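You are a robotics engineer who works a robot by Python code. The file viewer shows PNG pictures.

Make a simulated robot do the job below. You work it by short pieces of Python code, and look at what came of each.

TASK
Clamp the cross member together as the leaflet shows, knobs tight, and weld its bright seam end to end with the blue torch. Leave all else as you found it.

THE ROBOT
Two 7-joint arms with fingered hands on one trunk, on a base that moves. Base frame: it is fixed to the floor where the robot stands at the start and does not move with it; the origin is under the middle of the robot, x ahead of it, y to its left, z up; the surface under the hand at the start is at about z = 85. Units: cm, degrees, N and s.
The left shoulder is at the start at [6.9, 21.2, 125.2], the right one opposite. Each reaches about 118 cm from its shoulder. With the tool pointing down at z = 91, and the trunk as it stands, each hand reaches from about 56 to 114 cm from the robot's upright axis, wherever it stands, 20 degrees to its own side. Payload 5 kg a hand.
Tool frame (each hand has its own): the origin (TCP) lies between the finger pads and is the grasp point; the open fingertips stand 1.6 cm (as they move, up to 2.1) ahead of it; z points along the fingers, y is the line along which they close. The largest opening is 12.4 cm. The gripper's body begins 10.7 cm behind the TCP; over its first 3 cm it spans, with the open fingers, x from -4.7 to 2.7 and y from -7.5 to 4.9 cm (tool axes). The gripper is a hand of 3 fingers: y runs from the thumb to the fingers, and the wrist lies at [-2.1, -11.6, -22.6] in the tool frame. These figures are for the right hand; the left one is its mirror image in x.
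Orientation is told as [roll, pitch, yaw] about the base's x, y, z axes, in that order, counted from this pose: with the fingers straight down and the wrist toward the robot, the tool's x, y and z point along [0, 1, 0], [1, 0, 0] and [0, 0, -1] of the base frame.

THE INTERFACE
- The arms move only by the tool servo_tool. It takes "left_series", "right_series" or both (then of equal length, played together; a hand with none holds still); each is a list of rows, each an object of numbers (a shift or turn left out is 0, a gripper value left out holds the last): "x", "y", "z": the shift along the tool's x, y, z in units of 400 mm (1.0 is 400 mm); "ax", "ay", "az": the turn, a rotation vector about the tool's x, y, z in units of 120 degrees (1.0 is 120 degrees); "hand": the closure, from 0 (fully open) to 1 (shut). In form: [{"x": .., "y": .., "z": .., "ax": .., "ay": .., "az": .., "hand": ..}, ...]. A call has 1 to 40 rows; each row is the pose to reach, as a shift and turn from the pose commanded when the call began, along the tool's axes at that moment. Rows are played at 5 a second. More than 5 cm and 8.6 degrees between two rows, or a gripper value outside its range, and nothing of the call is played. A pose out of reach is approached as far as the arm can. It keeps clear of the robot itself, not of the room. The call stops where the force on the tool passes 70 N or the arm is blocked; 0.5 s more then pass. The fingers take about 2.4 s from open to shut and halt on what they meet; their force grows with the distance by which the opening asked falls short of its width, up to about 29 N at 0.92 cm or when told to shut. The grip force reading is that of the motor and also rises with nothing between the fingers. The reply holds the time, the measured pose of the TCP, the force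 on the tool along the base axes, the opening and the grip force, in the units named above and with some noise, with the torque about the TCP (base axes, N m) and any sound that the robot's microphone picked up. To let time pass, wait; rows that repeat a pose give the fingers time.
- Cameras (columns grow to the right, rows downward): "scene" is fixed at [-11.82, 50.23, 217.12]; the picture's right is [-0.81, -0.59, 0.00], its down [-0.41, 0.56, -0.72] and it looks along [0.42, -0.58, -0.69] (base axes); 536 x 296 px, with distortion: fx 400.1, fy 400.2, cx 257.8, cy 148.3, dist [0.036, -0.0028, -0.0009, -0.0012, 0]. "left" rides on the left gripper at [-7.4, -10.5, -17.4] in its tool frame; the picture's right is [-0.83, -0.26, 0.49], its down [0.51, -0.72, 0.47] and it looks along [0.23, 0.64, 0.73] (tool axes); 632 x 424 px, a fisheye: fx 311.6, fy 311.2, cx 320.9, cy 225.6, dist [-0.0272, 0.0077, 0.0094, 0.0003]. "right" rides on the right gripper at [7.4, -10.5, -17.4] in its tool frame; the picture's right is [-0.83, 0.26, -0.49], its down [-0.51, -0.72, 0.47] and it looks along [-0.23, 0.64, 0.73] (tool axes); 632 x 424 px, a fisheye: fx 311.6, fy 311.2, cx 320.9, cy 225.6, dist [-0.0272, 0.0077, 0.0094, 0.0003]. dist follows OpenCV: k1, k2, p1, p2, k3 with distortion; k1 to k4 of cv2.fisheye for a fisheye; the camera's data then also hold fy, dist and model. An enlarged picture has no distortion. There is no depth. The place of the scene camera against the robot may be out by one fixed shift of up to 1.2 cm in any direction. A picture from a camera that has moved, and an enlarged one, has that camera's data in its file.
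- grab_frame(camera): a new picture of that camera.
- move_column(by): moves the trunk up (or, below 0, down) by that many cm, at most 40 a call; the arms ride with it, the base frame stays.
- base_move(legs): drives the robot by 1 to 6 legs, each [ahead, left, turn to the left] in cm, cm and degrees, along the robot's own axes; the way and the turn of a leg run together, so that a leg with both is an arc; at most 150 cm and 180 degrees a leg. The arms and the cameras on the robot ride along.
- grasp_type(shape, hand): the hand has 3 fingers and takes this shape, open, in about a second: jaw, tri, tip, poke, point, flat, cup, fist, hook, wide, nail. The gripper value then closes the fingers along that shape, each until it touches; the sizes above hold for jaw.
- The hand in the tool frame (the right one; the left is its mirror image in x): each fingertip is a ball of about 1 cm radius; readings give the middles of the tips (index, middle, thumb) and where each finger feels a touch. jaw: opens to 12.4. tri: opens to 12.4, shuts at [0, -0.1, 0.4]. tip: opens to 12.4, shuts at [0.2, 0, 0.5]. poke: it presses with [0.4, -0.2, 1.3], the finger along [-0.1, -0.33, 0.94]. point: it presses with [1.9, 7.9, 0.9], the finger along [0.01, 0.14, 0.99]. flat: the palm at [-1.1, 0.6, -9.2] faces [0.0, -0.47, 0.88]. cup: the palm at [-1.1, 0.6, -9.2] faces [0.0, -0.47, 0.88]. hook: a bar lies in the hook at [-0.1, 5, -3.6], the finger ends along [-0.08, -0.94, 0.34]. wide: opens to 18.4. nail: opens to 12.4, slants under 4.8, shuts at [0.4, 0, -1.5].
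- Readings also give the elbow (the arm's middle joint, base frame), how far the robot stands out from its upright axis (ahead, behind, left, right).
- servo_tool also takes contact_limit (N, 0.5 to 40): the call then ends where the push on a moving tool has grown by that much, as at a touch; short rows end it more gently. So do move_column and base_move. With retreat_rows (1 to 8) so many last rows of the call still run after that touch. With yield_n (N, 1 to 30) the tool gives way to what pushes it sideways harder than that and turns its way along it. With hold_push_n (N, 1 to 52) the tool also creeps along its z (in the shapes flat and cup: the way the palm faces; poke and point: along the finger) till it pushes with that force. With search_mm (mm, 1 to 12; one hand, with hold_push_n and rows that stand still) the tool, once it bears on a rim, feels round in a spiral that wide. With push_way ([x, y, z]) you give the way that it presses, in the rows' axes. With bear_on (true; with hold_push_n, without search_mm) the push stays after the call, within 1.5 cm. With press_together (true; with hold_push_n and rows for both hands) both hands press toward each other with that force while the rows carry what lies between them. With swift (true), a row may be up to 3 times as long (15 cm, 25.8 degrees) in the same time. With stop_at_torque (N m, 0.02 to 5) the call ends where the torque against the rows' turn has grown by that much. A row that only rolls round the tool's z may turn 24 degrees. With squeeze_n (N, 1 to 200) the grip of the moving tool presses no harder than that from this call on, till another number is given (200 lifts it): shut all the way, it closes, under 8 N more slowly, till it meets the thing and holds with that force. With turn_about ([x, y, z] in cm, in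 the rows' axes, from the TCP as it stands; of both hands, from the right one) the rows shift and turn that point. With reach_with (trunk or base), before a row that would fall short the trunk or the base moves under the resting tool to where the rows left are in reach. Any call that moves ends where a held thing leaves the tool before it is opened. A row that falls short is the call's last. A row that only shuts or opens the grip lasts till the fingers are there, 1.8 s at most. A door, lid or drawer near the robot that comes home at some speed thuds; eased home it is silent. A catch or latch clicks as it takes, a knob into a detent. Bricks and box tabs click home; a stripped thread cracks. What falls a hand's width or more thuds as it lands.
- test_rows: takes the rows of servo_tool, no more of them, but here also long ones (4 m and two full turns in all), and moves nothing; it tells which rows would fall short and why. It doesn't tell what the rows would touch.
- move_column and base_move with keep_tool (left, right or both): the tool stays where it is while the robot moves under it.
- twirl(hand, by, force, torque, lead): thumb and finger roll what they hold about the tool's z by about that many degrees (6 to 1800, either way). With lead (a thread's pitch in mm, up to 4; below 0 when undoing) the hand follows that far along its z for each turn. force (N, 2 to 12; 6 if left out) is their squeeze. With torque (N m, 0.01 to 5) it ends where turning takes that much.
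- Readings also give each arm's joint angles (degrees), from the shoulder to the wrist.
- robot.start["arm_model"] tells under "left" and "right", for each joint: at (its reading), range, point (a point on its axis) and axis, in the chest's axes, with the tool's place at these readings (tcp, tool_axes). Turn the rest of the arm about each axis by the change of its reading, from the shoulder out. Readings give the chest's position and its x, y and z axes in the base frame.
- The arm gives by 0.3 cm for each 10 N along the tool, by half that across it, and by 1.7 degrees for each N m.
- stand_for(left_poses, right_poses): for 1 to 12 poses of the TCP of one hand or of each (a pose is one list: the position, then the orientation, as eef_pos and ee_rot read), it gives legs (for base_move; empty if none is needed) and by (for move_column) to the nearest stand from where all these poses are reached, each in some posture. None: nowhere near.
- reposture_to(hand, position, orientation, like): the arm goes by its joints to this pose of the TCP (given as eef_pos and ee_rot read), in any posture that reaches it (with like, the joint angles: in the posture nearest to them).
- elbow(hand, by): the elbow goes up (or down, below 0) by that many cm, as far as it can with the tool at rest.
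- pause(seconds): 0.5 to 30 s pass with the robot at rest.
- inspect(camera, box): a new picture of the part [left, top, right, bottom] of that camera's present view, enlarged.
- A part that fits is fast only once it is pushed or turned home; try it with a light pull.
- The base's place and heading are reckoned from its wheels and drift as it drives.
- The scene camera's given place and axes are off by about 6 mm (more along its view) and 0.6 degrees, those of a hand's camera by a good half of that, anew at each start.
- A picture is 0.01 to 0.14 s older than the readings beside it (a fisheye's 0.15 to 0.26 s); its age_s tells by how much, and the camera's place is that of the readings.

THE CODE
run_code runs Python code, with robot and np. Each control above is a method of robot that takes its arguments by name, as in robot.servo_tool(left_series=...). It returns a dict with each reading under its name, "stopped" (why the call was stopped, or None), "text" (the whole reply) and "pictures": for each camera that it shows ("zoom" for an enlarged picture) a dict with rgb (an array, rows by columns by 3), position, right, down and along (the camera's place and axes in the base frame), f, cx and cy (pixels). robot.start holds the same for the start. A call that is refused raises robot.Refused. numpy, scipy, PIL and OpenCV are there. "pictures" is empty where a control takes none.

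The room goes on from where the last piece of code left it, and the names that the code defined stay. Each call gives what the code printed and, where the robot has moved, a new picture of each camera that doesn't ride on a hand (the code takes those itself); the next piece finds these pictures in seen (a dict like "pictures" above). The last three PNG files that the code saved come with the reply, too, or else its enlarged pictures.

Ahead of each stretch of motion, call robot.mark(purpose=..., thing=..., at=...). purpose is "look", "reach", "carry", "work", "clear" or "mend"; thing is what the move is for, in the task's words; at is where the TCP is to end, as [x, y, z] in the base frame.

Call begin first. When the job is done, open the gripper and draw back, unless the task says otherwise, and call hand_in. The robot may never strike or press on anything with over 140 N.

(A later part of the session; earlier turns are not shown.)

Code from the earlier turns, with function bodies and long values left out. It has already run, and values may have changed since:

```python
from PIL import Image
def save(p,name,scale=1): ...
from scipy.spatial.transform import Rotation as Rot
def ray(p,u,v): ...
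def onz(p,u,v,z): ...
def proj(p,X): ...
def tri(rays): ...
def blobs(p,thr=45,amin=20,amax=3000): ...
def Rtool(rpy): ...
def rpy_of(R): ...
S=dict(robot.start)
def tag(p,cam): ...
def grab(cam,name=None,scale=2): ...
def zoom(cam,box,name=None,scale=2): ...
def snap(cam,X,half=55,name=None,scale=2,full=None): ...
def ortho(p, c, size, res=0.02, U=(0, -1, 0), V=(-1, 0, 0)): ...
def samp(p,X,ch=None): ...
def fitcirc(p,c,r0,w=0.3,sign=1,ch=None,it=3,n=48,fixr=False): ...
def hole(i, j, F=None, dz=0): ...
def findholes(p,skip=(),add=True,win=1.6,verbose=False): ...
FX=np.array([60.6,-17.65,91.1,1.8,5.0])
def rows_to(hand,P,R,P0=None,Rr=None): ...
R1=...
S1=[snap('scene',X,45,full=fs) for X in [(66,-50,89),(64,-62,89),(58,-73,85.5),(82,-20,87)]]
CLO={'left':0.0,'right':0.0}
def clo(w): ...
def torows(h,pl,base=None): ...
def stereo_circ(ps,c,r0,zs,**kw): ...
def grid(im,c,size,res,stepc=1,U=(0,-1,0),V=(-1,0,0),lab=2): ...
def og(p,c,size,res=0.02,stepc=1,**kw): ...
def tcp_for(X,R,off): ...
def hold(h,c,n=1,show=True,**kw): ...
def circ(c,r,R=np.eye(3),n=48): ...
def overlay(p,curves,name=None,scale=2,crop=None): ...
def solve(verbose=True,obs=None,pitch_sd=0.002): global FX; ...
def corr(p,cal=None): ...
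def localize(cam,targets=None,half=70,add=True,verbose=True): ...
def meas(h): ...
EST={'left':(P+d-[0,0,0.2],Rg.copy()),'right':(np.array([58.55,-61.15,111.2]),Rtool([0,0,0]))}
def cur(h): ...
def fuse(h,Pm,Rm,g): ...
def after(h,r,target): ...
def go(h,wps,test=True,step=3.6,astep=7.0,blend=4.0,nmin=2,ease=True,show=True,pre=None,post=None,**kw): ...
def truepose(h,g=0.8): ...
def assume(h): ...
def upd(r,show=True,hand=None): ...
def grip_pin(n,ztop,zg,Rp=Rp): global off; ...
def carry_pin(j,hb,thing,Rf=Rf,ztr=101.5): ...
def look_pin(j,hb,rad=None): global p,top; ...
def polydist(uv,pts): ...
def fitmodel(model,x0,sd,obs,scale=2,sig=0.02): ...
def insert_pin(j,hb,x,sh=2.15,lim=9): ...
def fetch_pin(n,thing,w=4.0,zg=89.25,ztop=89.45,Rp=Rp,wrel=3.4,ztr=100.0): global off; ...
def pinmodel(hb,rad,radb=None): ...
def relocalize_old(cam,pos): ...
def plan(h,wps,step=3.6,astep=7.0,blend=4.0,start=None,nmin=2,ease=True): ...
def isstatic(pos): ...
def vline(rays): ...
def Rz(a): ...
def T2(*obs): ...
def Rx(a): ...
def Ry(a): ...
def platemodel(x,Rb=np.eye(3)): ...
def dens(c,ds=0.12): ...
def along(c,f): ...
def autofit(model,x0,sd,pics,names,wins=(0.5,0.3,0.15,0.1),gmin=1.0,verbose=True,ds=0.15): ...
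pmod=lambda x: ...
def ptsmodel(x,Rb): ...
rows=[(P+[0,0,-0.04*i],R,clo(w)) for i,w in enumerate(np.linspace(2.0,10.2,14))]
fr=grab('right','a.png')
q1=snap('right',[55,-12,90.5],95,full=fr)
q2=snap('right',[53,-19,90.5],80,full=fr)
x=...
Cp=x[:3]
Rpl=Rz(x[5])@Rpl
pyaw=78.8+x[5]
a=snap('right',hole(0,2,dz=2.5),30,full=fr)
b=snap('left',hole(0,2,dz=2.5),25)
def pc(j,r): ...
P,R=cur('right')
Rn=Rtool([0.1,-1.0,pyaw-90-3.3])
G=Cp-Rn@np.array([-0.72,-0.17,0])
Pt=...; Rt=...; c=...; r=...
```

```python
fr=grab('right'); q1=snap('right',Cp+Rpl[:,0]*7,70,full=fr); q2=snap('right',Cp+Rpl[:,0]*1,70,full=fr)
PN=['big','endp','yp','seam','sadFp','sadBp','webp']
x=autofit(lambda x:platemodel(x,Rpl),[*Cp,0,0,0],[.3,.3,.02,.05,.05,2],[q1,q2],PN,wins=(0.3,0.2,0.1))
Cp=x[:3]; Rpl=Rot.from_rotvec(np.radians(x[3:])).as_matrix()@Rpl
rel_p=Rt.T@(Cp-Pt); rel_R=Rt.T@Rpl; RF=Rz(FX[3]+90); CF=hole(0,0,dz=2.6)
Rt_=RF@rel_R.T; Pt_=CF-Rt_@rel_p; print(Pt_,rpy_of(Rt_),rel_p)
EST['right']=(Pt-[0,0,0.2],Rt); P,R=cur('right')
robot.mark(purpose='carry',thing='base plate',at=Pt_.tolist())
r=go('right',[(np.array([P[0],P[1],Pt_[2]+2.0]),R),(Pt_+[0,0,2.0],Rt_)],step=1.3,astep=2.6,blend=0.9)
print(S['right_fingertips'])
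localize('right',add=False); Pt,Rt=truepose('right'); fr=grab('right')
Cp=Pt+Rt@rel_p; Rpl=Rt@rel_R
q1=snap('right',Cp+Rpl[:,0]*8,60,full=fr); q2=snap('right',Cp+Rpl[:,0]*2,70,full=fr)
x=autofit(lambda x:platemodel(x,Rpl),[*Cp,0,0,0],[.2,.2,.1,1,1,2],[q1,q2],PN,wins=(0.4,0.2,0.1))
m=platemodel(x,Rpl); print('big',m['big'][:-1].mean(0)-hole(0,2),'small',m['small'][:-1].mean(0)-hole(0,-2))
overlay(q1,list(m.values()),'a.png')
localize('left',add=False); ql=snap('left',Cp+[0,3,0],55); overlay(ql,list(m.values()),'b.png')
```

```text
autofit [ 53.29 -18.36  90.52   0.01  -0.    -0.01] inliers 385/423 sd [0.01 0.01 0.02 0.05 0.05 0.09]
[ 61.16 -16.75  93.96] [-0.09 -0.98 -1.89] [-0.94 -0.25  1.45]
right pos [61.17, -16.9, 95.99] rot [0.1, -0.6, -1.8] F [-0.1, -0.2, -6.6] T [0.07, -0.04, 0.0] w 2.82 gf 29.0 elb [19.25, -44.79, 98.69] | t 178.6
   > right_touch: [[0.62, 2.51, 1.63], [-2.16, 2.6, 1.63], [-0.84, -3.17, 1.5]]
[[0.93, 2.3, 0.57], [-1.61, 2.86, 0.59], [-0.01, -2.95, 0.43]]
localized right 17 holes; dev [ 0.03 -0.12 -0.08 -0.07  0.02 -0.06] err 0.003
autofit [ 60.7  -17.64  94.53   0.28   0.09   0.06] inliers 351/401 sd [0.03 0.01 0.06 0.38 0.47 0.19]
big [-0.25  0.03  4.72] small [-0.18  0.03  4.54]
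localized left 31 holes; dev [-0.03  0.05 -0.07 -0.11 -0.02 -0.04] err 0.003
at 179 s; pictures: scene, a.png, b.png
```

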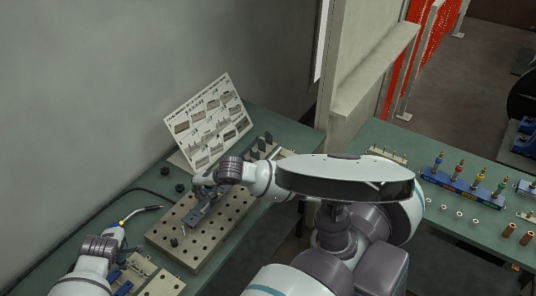

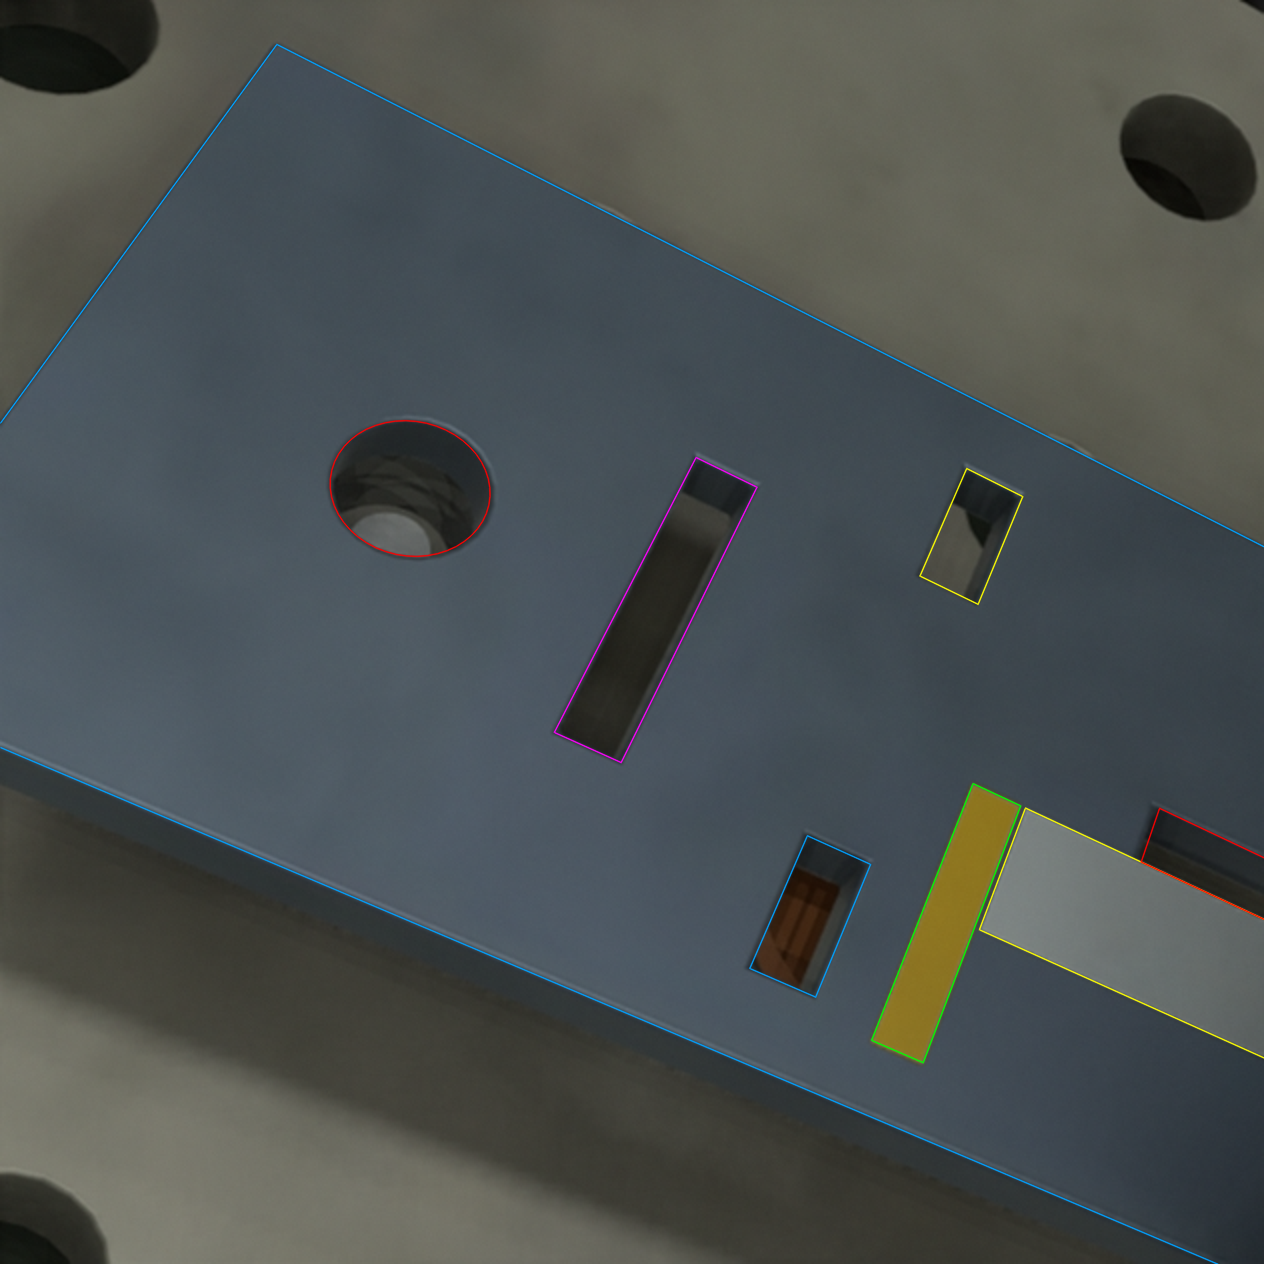

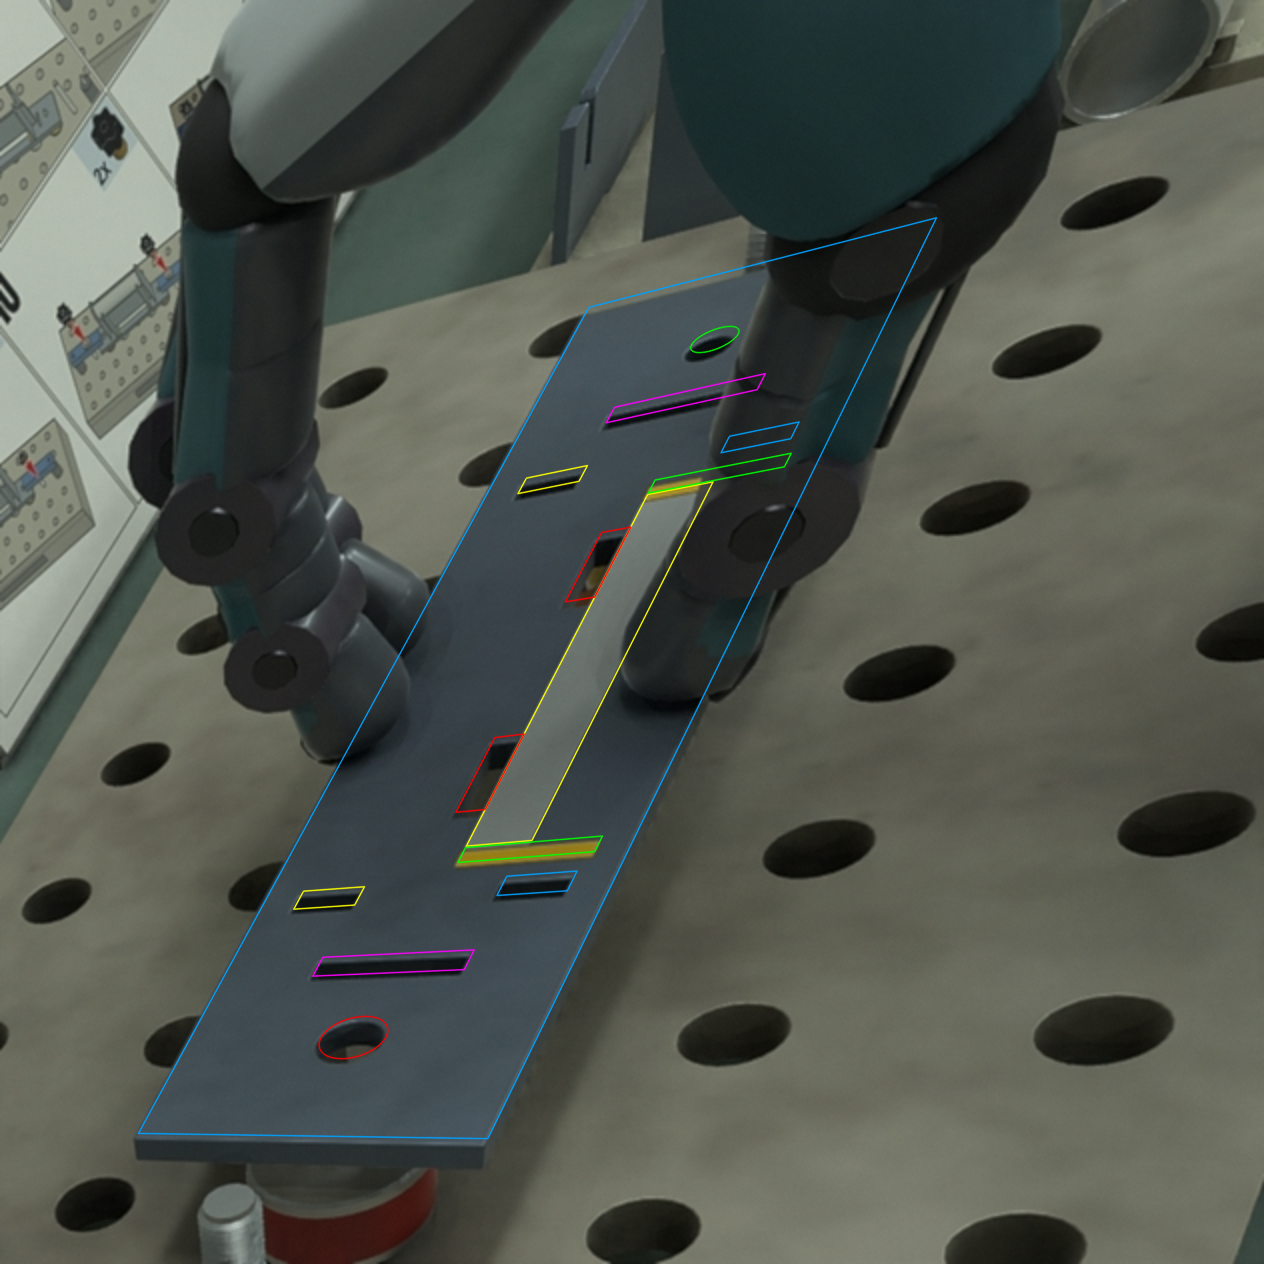

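```python
x=autofit(lambda x:platemodel(x,Rpl),x,[.2,.2,.1,1,1,2],[q1,q2,ql],PN+['small','endm','sadBm','webm'],wins=(0.2,0.1))
Cn=x[:3]; Rn_=Rot.from_rotvec(np.radians(x[3:])).as_matrix()@Rpl
D=RF@Rn_.T; print(np.degrees(Rot.from_matrix(D).as_rotvec()))
EST['right']=(Pt,Rt); Pf=CF+D@(Pt-Cn); print(Pf-Pt)
r=go('right',[(Pf+[0,0,1.45],D@Rt),(Pf-[0,0,0.35],D@Rt)],step=0.5,blend=0.1,ease=1,contact_limit=11)
print('short',meas('right')[0]-Pf)
ql=snap('left',CF+[0,3,0],55); overlay(ql,list(platemodel([*CF,0,0,0],RF).values()),'b.png')
```

```text
autofit [ 60.73 -17.66  94.51  -0.51  -0.07  -0.2 ] inliers 615/788 sd [0.   0.   0.01 0.04 0.22 0.04]
[ 0.3  -0.23  0.05]
[ 0.18 -0.02 -2.  ]
right pos [61.32, -16.97, 94.17] rot [0.5, -0.8, -2.0] F [-0.2, 1.1, -3.9] T [0.02, -0.01, -0.03] w 2.78 gf 29.3 elb [18.72, -45.06, 97.88] | t 180.8
   > right_touch: [[0.7, 2.46, 1.6], [-2.21, 2.58, 1.57], [-0.8, -3.2, 1.64]]
   > stopped in row 7 (right hand): the force on the tool changed by as much as was asked; the commanded pose now lies on the row's line, as far along as the tool got
short [ 0.06 -0.1   0.09]
at 181 s; pictures: scene, b.png
```

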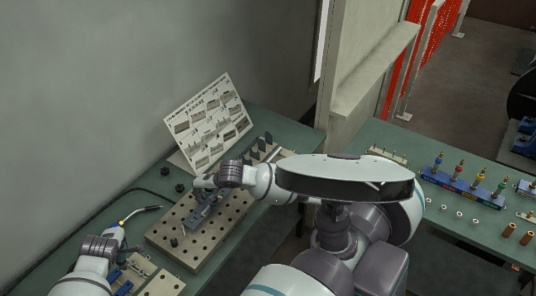

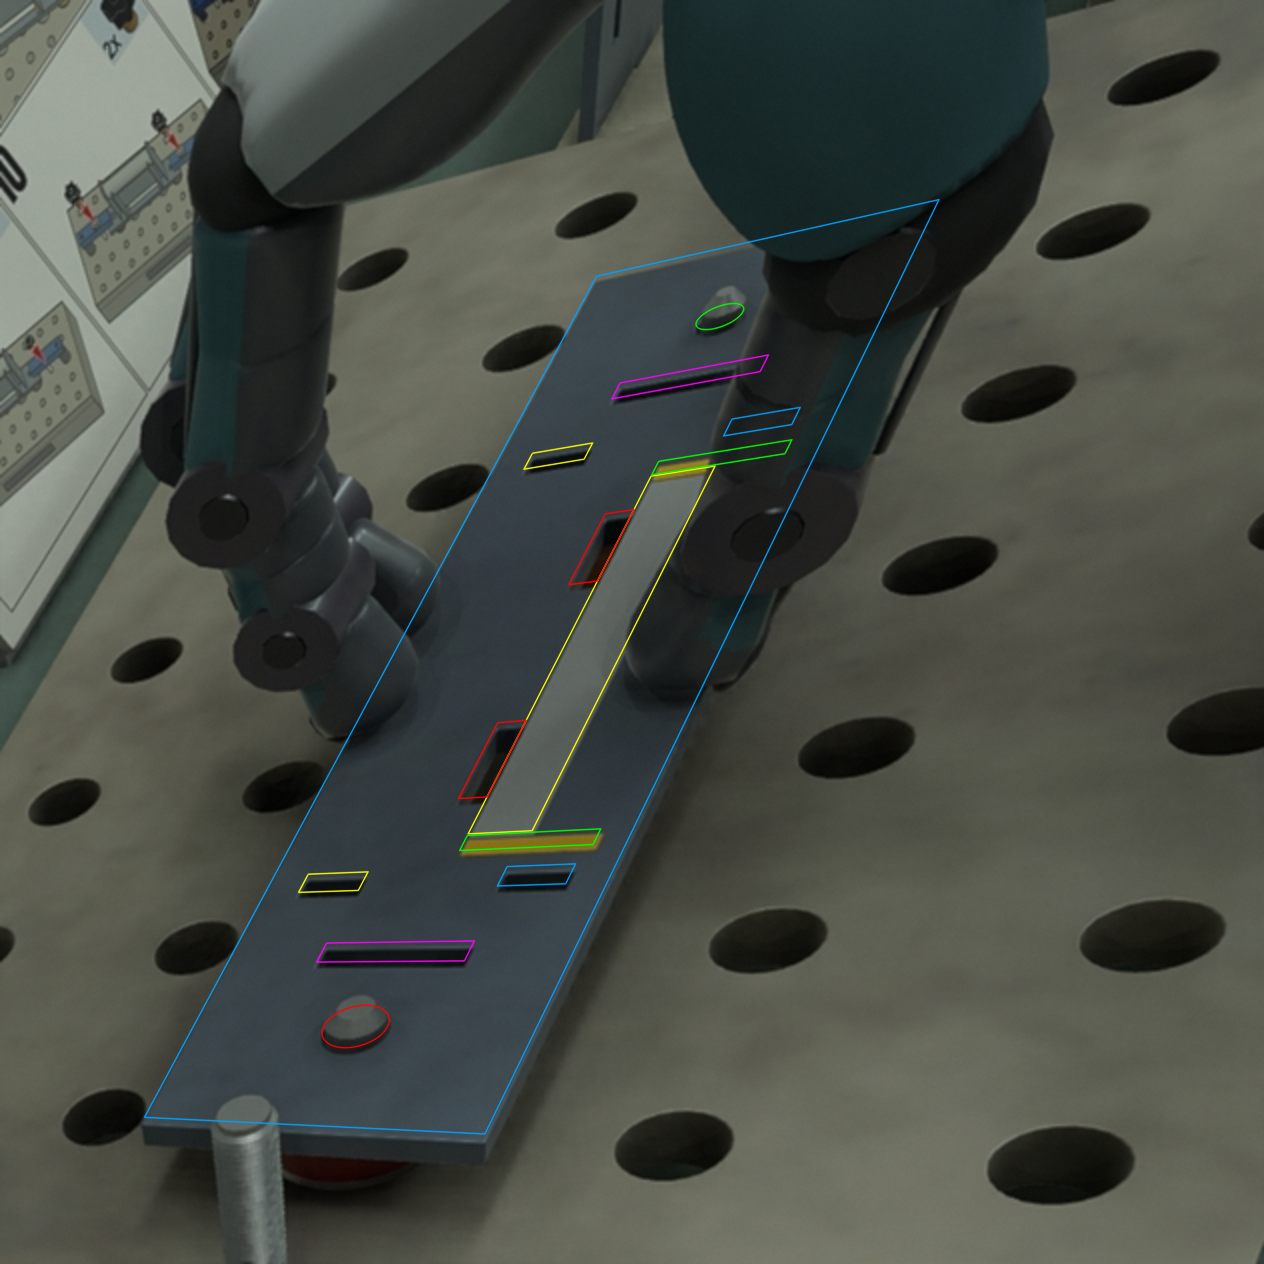

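```python
def onplane(p,u,v,X0,n,scale=None):
    s=scale or (2.5 if p['cam']=='scene' else 2); o,d=ray(corr(p),(u+0.5)/s-0.5,(v+0.5)/s-0.5); n=np.array(n,float); return o+d*((np.array(X0)-o)@n)/(d@n)
print('web right bottom',onplane(R1[3],628,285,[0,0,86.14],[0,0,1]),'web left bottom',onplane(R1[1],485,359,[0,0,86.14],[0,0,1]))
print('web right top',T2((R1[3],783,152),(S1[1],546,259)))
print('e1 front bottom left',T2((R1[2],519,1056),(S1[1],646,508)),'shoulder',T2((R1[2],778,809),(S1[1],648,361)),'top',T2((R1[2],863,667),(S1[1],620,327)),'back top',T2((R1[2],943,464),(S1[1],563,302)))
print('e2 front bottom left',T2((R1[3],515,905),(S1[1],745,404)),'shoulder',T2((R1[3],841,706),(S1[1],748,257)),'top',T2((R1[3],920,572),(S1[1],720,223)))
ra=np.radians(1.5); Ur=np.array([np.sin(ra),-np.cos(ra),0]); Nr=np.array([np.cos(ra),np.sin(ra),0])
c=np.array([69.93,-55.6,88]); 
a=og(R1[1],c+Ur*-4,(8,6),0.0125,U=Ur,V=(0,0,-1)); b=og(R1[2],c+Ur*4,(8,6),0.0125,U=Ur,V=(0,0,-1))
c1=og(S1[0],[64.65,-47.25,89.2],(8,7.5),0.0125,U=-Nr,V=(0,0,-1)); c2=og(S1[1],[64.95,-58.9,90.5],(8,10),0.0125,U=-Nr,V=(0,0,-1))
Image.fromarray(np.hstack([a,b])).save('a.png'); Image.fromarray(np.hstack([np.vstack([c1,np.zeros((200,641,3),np.uint8)]),c2])).save('b.png')
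```

```text
web right bottom [ 70.09 -63.54  86.14] web left bottom [ 69.71 -48.4   86.14]
web right top (array([ 70.06, -63.54,  89.61]), np.float64(0.05))
e1 front bottom left (array([ 62.82, -58.87,  86.22]), np.float64(0.0)) shoulder (array([ 62.8 , -58.88,  92.62]), np.float64(0.0)) top (array([ 63.85, -58.88,  93.48]), np.float64(0.0)) back top (array([ 65.98, -58.8 ,  93.49]), np.float64(0.03))
e2 front bottom left (array([ 62.99, -64.68,  86.13]), np.float64(0.01)) shoulder (array([ 63.07, -64.75,  92.44]), np.float64(0.01)) top (array([ 64.13, -64.75,  93.31]), np.float64(0.02))
at 181 s; pictures: a.png, b.png
```

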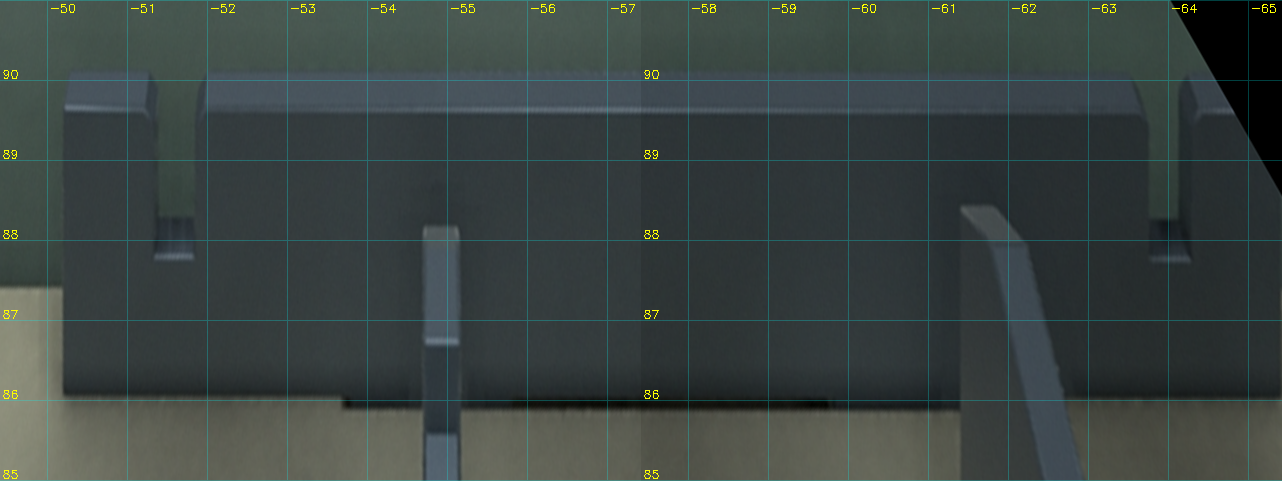

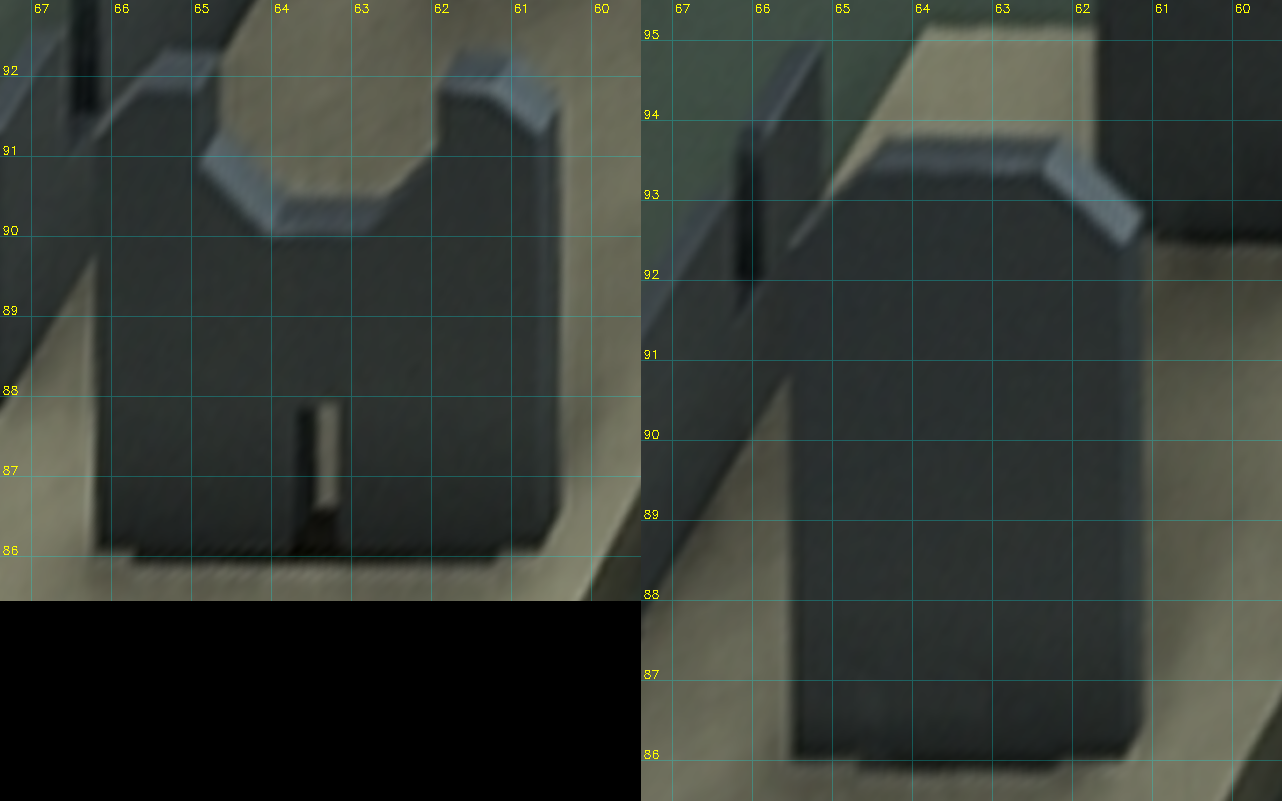

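```python
localize('right',add=False); EST['right']=truepose('right'); P,R=cur('right')
Rw=Rtool([0,0,1.45]); Wc=np.array([70.1,-55.97,86.1]); G=np.array([Wc[0],Wc[1]+0.2,89.0])
robot.mark(purpose='reach',thing='web',at=G.tolist())
r=go('right',[(P+[0,0,4.5],R),([63,-30,100.5],Rw,clo(3.5)),(G+[-1,3,10.5],Rw,clo(2.6)),(G+[0,0,7],Rw),(G+[0,0,3.2],Rw)],pre=[clo(5.0)],blend=3)
localize('right',add=False); fr=grab('right','a.png')
def webmodel(x,Rb):
    R=Rot.from_rotvec(np.radians(x[3:6])).as_matrix()@Rb; c=np.array(x[:3]); W=lambda pts:c+np.array(pts,float)@R.T
    L=7.575;H=3.52;t=0.2; m={}   # u along (to the left), v to the front, w up; origin mid of bottom edge
    for s,n in ((1,'p'),(-1,'m')):
        m['top'+n]=W([(0,t,H),(s*5.8,t,H)]); m['topb'+n]=W([(0,-t,H),(s*5.8,-t,H)])
        m['notch'+n]=W([(s*5.95,t,H-0.2),(s*5.95,t,1.72),(s*6.45,t,1.72),(s*6.45,t,H-0.2)])
        m['end'+n]=W([(s*6.6,t,H),(s*L,t,H),(s*L,t,0),(s*4.05,t,0)]); m['endb'+n]=W([(s*6.6,-t,H),(s*L,-t,H)])
        m['tab'+n]=W([(s*4.0,t,0),(s*4.0,t,-0.5),(s*2.0,t,-0.5),(s*2.0,t,0)]); m['bot'+n]=W([(s*2.0,t,0),(0,t,0)])
    return m
Rweb=Rz(91.45); q1=snap('right',Wc+[0,4,2],60,full=fr)
x=autofit(lambda x:webmodel(x,Rweb),[*Wc,0,0,0],[.3,.3,.05,.1,2,1],[q1],['topp','topbp','notchp','endp','endbp'],wins=(0.25,0.15,0.08))
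overlay(q1,list(webmodel(x,Rweb).values()),'b.png')
```

```text
localized right 16 holes; dev [ 0.02 -0.01  0.04  0.06  0.   -0.08] err 0.004
right pos [70.08, -55.73, 92.26] rot [-0.4, -0.2, 1.4] F [0.4, 0.5, -0.2] T [0.0, -0.01, 0.0] w 2.67 gf 0.1 elb [14.64, -57.54, 107.72] | t 185.4
too few holes 3
autofit [ 70.09 -55.88  86.1    0.     0.09  -0.01] inliers 149/159 sd [0.03 0.01 0.05 0.1  0.25 0.17]
at 185 s; pictures: scene, a.png, b.png
```

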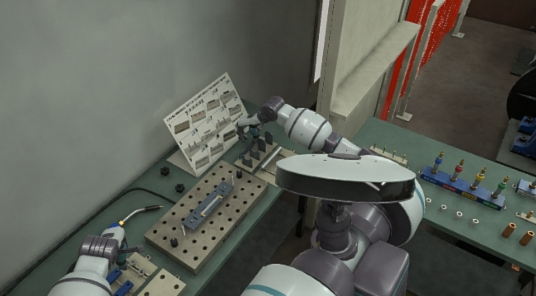

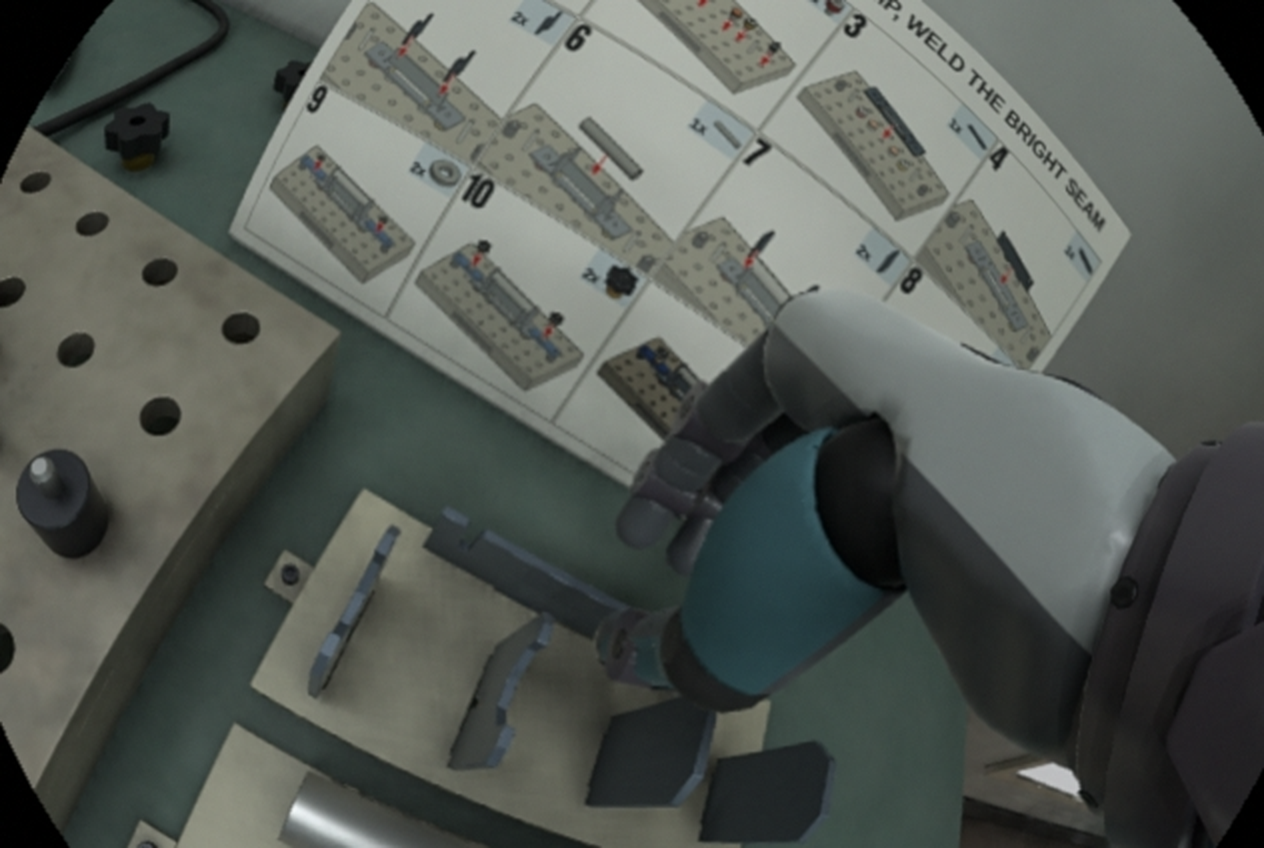

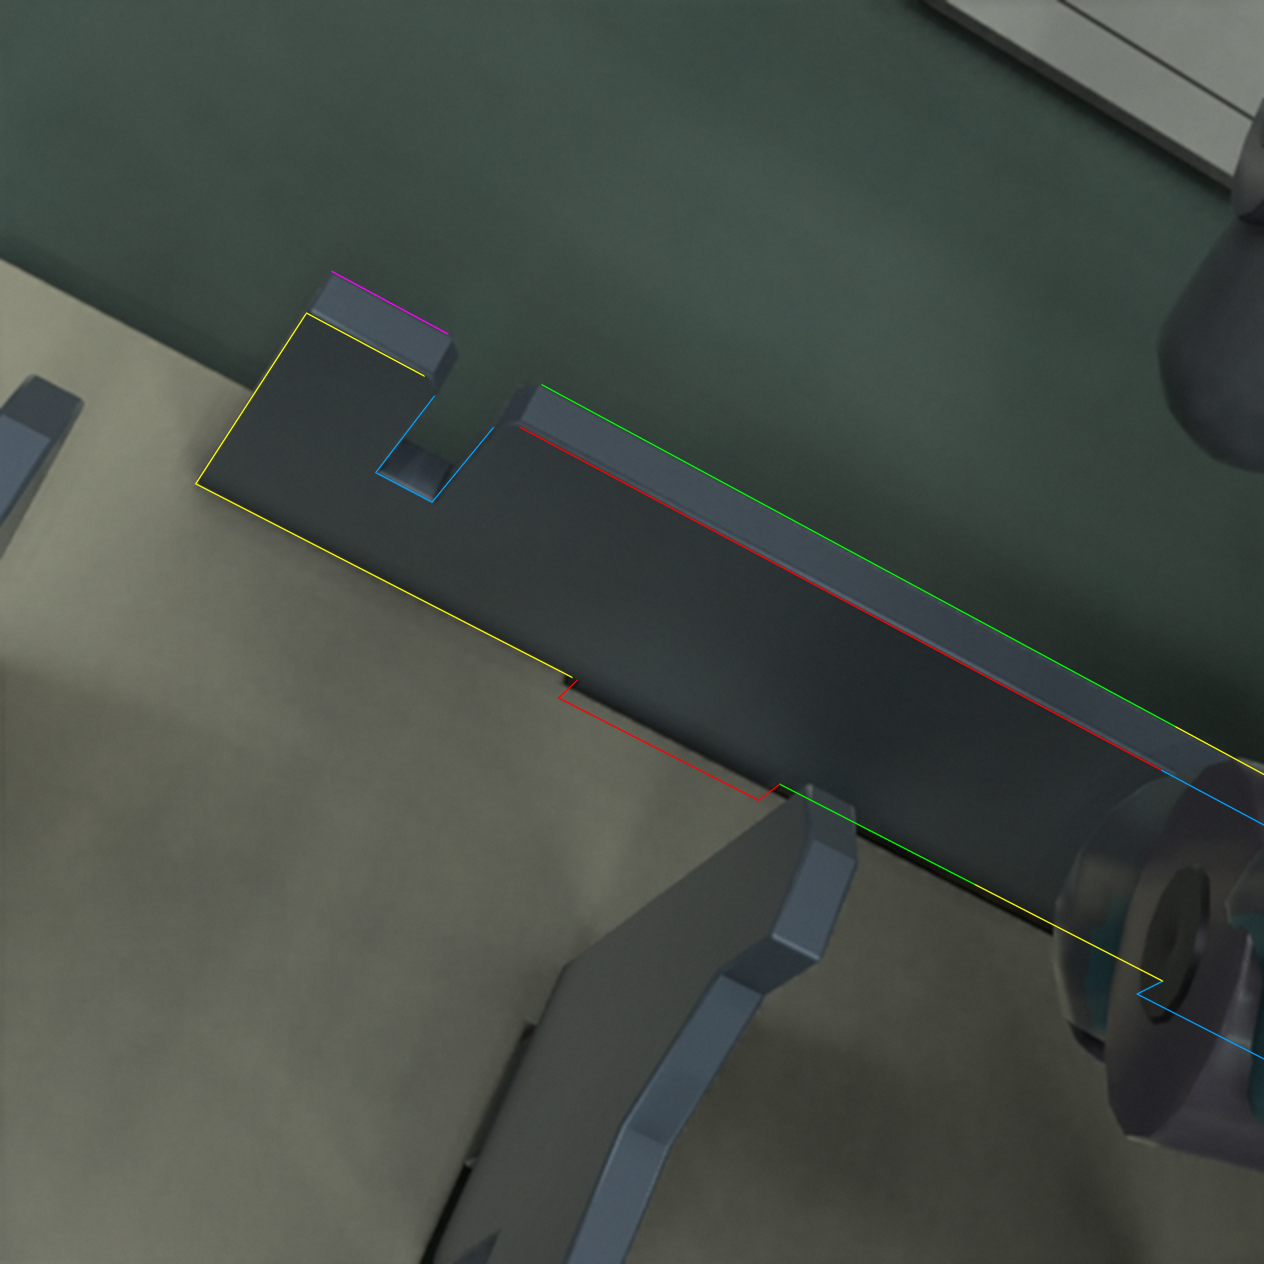

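```python
Rw=Rtool([0,-2,1.45]); G=np.array([70.12,-55.72,89.0])
r=go('right',[(G,Rw)],step=1.2,ease=1,contact_limit=5)
assert not r['stopped']
r=hold('right',1.0,n=3,squeeze_n=15); print(S['right_fingertips'])
P,R=cur('right'); Wc=np.array([70.09,-55.92,86.1])
rel_p=R.T@(Wc-P); rel_R=R.T@Rweb
Rt_=RF@rel_R.T; Pt_=CF-Rt_@rel_p
robot.mark(purpose='carry',thing='web',at=Pt_.tolist())
r=go('right',[(P+[0,0,3],R),(P+[-0.5,1.5,11.2],R),(Pt_+[1,-6,5.2],Rt_),(Pt_+[0,0,4.0],Rt_),(Pt_+[0,0,1.3],Rt_)],blend=2.5,step=3.2)
localize('right',add=False); localize('left',add=False); Pt,Rt=truepose('right'); fr=grab('right')
Wn=Pt+Rt@rel_p; Rwn=Rt@rel_R
q1=snap('right',CF+[0,5,1.5],65,full=fr); q0=snap('right',CF+[0,8,0],60,full=fr); ql=snap('left',CF+[0,2,2],40)
overlay(q1,list(webmodel([*Wn,0,0,0],Rwn).values())+[platemodel([*CF,0,0,0],RF)[k] for k in ('webp','sadFp','yp')],'a.png')
overlay(ql,list(webmodel([*Wn,0,0,0],Rwn).values())+[platemodel([*CF,0,0,0],RF)[k] for k in ('webp','sadFp','yp')],'b.png')
```

```text
right pos [70.05, -55.84, 89.14] rot [-0.2, -2.2, 1.4] F [-0.3, -0.4, 0.3] T [-0.01, 0.01, 0.0] w 2.67 gf 0.0 elb [13.86, -56.7, 106.51] | t 187.2
right pos [70.04, -55.83, 89.12] rot [-0.2, -2.2, 1.3] F [-0.16, 0.19, 0.32] T [0.04, 0.02, -0.04] w 0.0 gf 15.1 elb [13.86, -56.7, 106.51] | t 189.0
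   > right_touch: [[0.82, 0.08, 0.59], [-1.59, 0.04, 0.37], [0.08, -0.31, 0.39]]
[[0.79, 0.71, 0.58], [-1.59, 0.98, 0.4], [0.05, -1.15, 0.35]]
right pos [60.84, -17.54, 96.58] rot [-0.2, -2.2, 1.4] F [0.4, 0.4, -1.2] T [0.01, -0.04, 0.01] w 0.0 gf 15.0 elb [18.67, -46.18, 99.04] | t 193.4
   > right_touch: [[0.78, -0.05, 0.45], [-1.56, 0.17, 0.38], [0.05, -0.32, 0.44]]
localized right 15 holes; dev [ 0.07 -0.16  0.04 -0.07  0.   -0.06] err 0.004
localized left 35 holes; dev [-0.    0.04 -0.06 -0.1  -0.04 -0.04] err 0.004
at 193 s; pictures: scene, a.png, b.png
```

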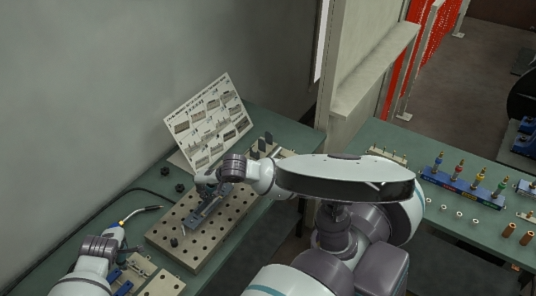

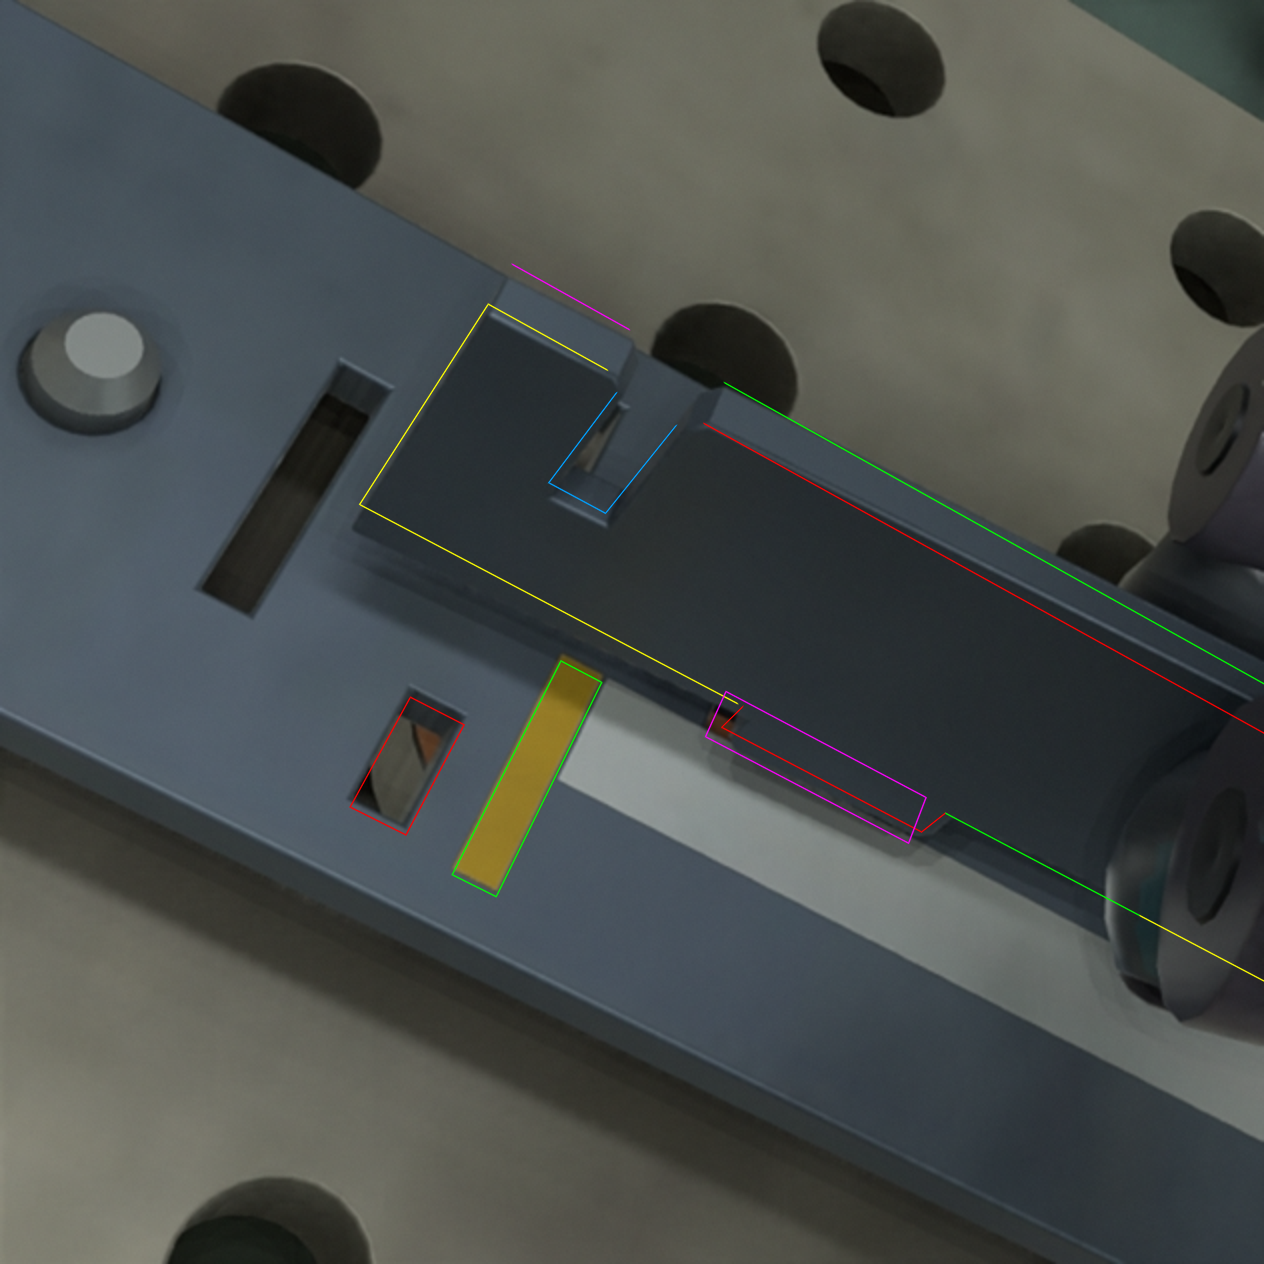

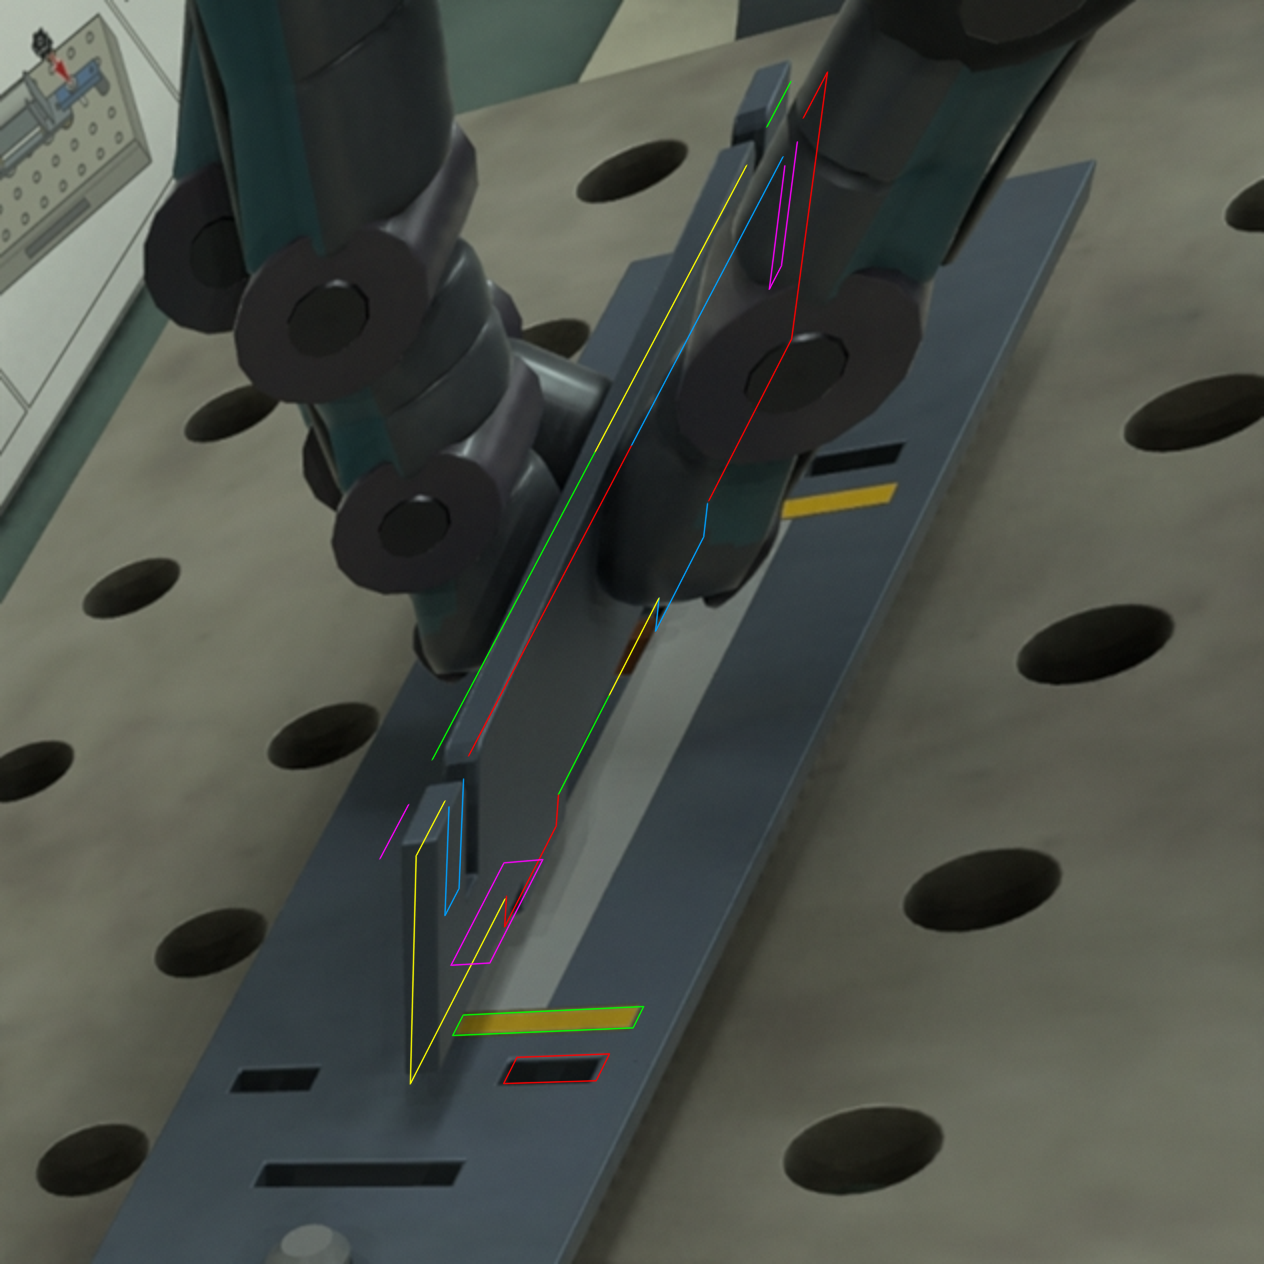

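```python
ql0=snap('left',CF+[0,6,0],45)
xp=autofit(lambda x:platemodel(x,RF),[*CF,0,0,0],[.1,.1,.05,.1,.5,.3],[q0,ql0,ql],['big','endp','yp','sadFp','ym','sadFm','outline'],wins=(0.15,0.08))
CB=xp[:3].copy(); RB=Rot.from_rotvec(np.radians(xp[3:])).as_matrix()@RF
def webpts(x,Rb):
    m=webmodel(x,Rb); R=Rot.from_rotvec(np.radians(x[3:6])).as_matrix()@Rb; c=np.array(x[:3]); L=7.575;H=3.52
    for n,v in dict(tlf=(L,.2,H),tlb=(L,-.2,H),blf=(L,.2,0),trf=(-L,.2,H),trb=(-L,-.2,H),n1=(6.45,.2,1.72),n2=(5.95,.2,1.72)).items(): m[n]=c+R@np.array(v)
    return m
x=fitmodel(lambda x:webpts(x,Rwn),[*Wn,0,0,0],[.5,.5,.3,3,5,4],[(q1,'tlf',[(490,313)]),(q1,'tlb',[(509,278)]),(q1,'blf',[(352,528)]),(q1,'n1',[(551,498)]),(q1,'n2',[(607,525)]),(ql,'tlf',[(436,841)]),(ql,'tlb',[(402,846)]),(ql,'trf',[(790,61)]),(ql,'trb',[(757,70)]),(ql,'blf',[(439,1070)])])
x=autofit(lambda x:webmodel(x,Rwn),x,[.1,.1,.1,1,2,1],[q1,ql],['topp','topbp','notchp','endp','endbp','topbm','endbm'],wins=(0.1,0.06))
a=overlay(q1,list(webmodel(x,Rwn).values()),crop=(200,200,1264,950)); Image.fromarray(a).save('a.png')
overlay(ql,list(webmodel(x,Rwn).values()),'b.png')
```

```text
autofit [ 60.96 -17.64  92.53  -0.05  -1.02  -0.06] inliers 834/1178 sd [0.   0.01 0.01 0.03 0.09 0.02]
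fit [ 60.71 -17.67  93.81  -0.41   1.61   2.39] +- [0.01 0.01 0.01 0.05 0.21 0.04] res [0.04, 0.01, 0.02, 0.02, 0.01, 0.01, 0.04, 0.04, 0.04, 0.01]
autofit [ 60.69 -17.65  93.81  -0.3    1.87   2.34] inliers 328/343 sd [0.01 0.01 0.03 0.29 0.14 0.11]
at 193 s; pictures: a.png, b.png
```

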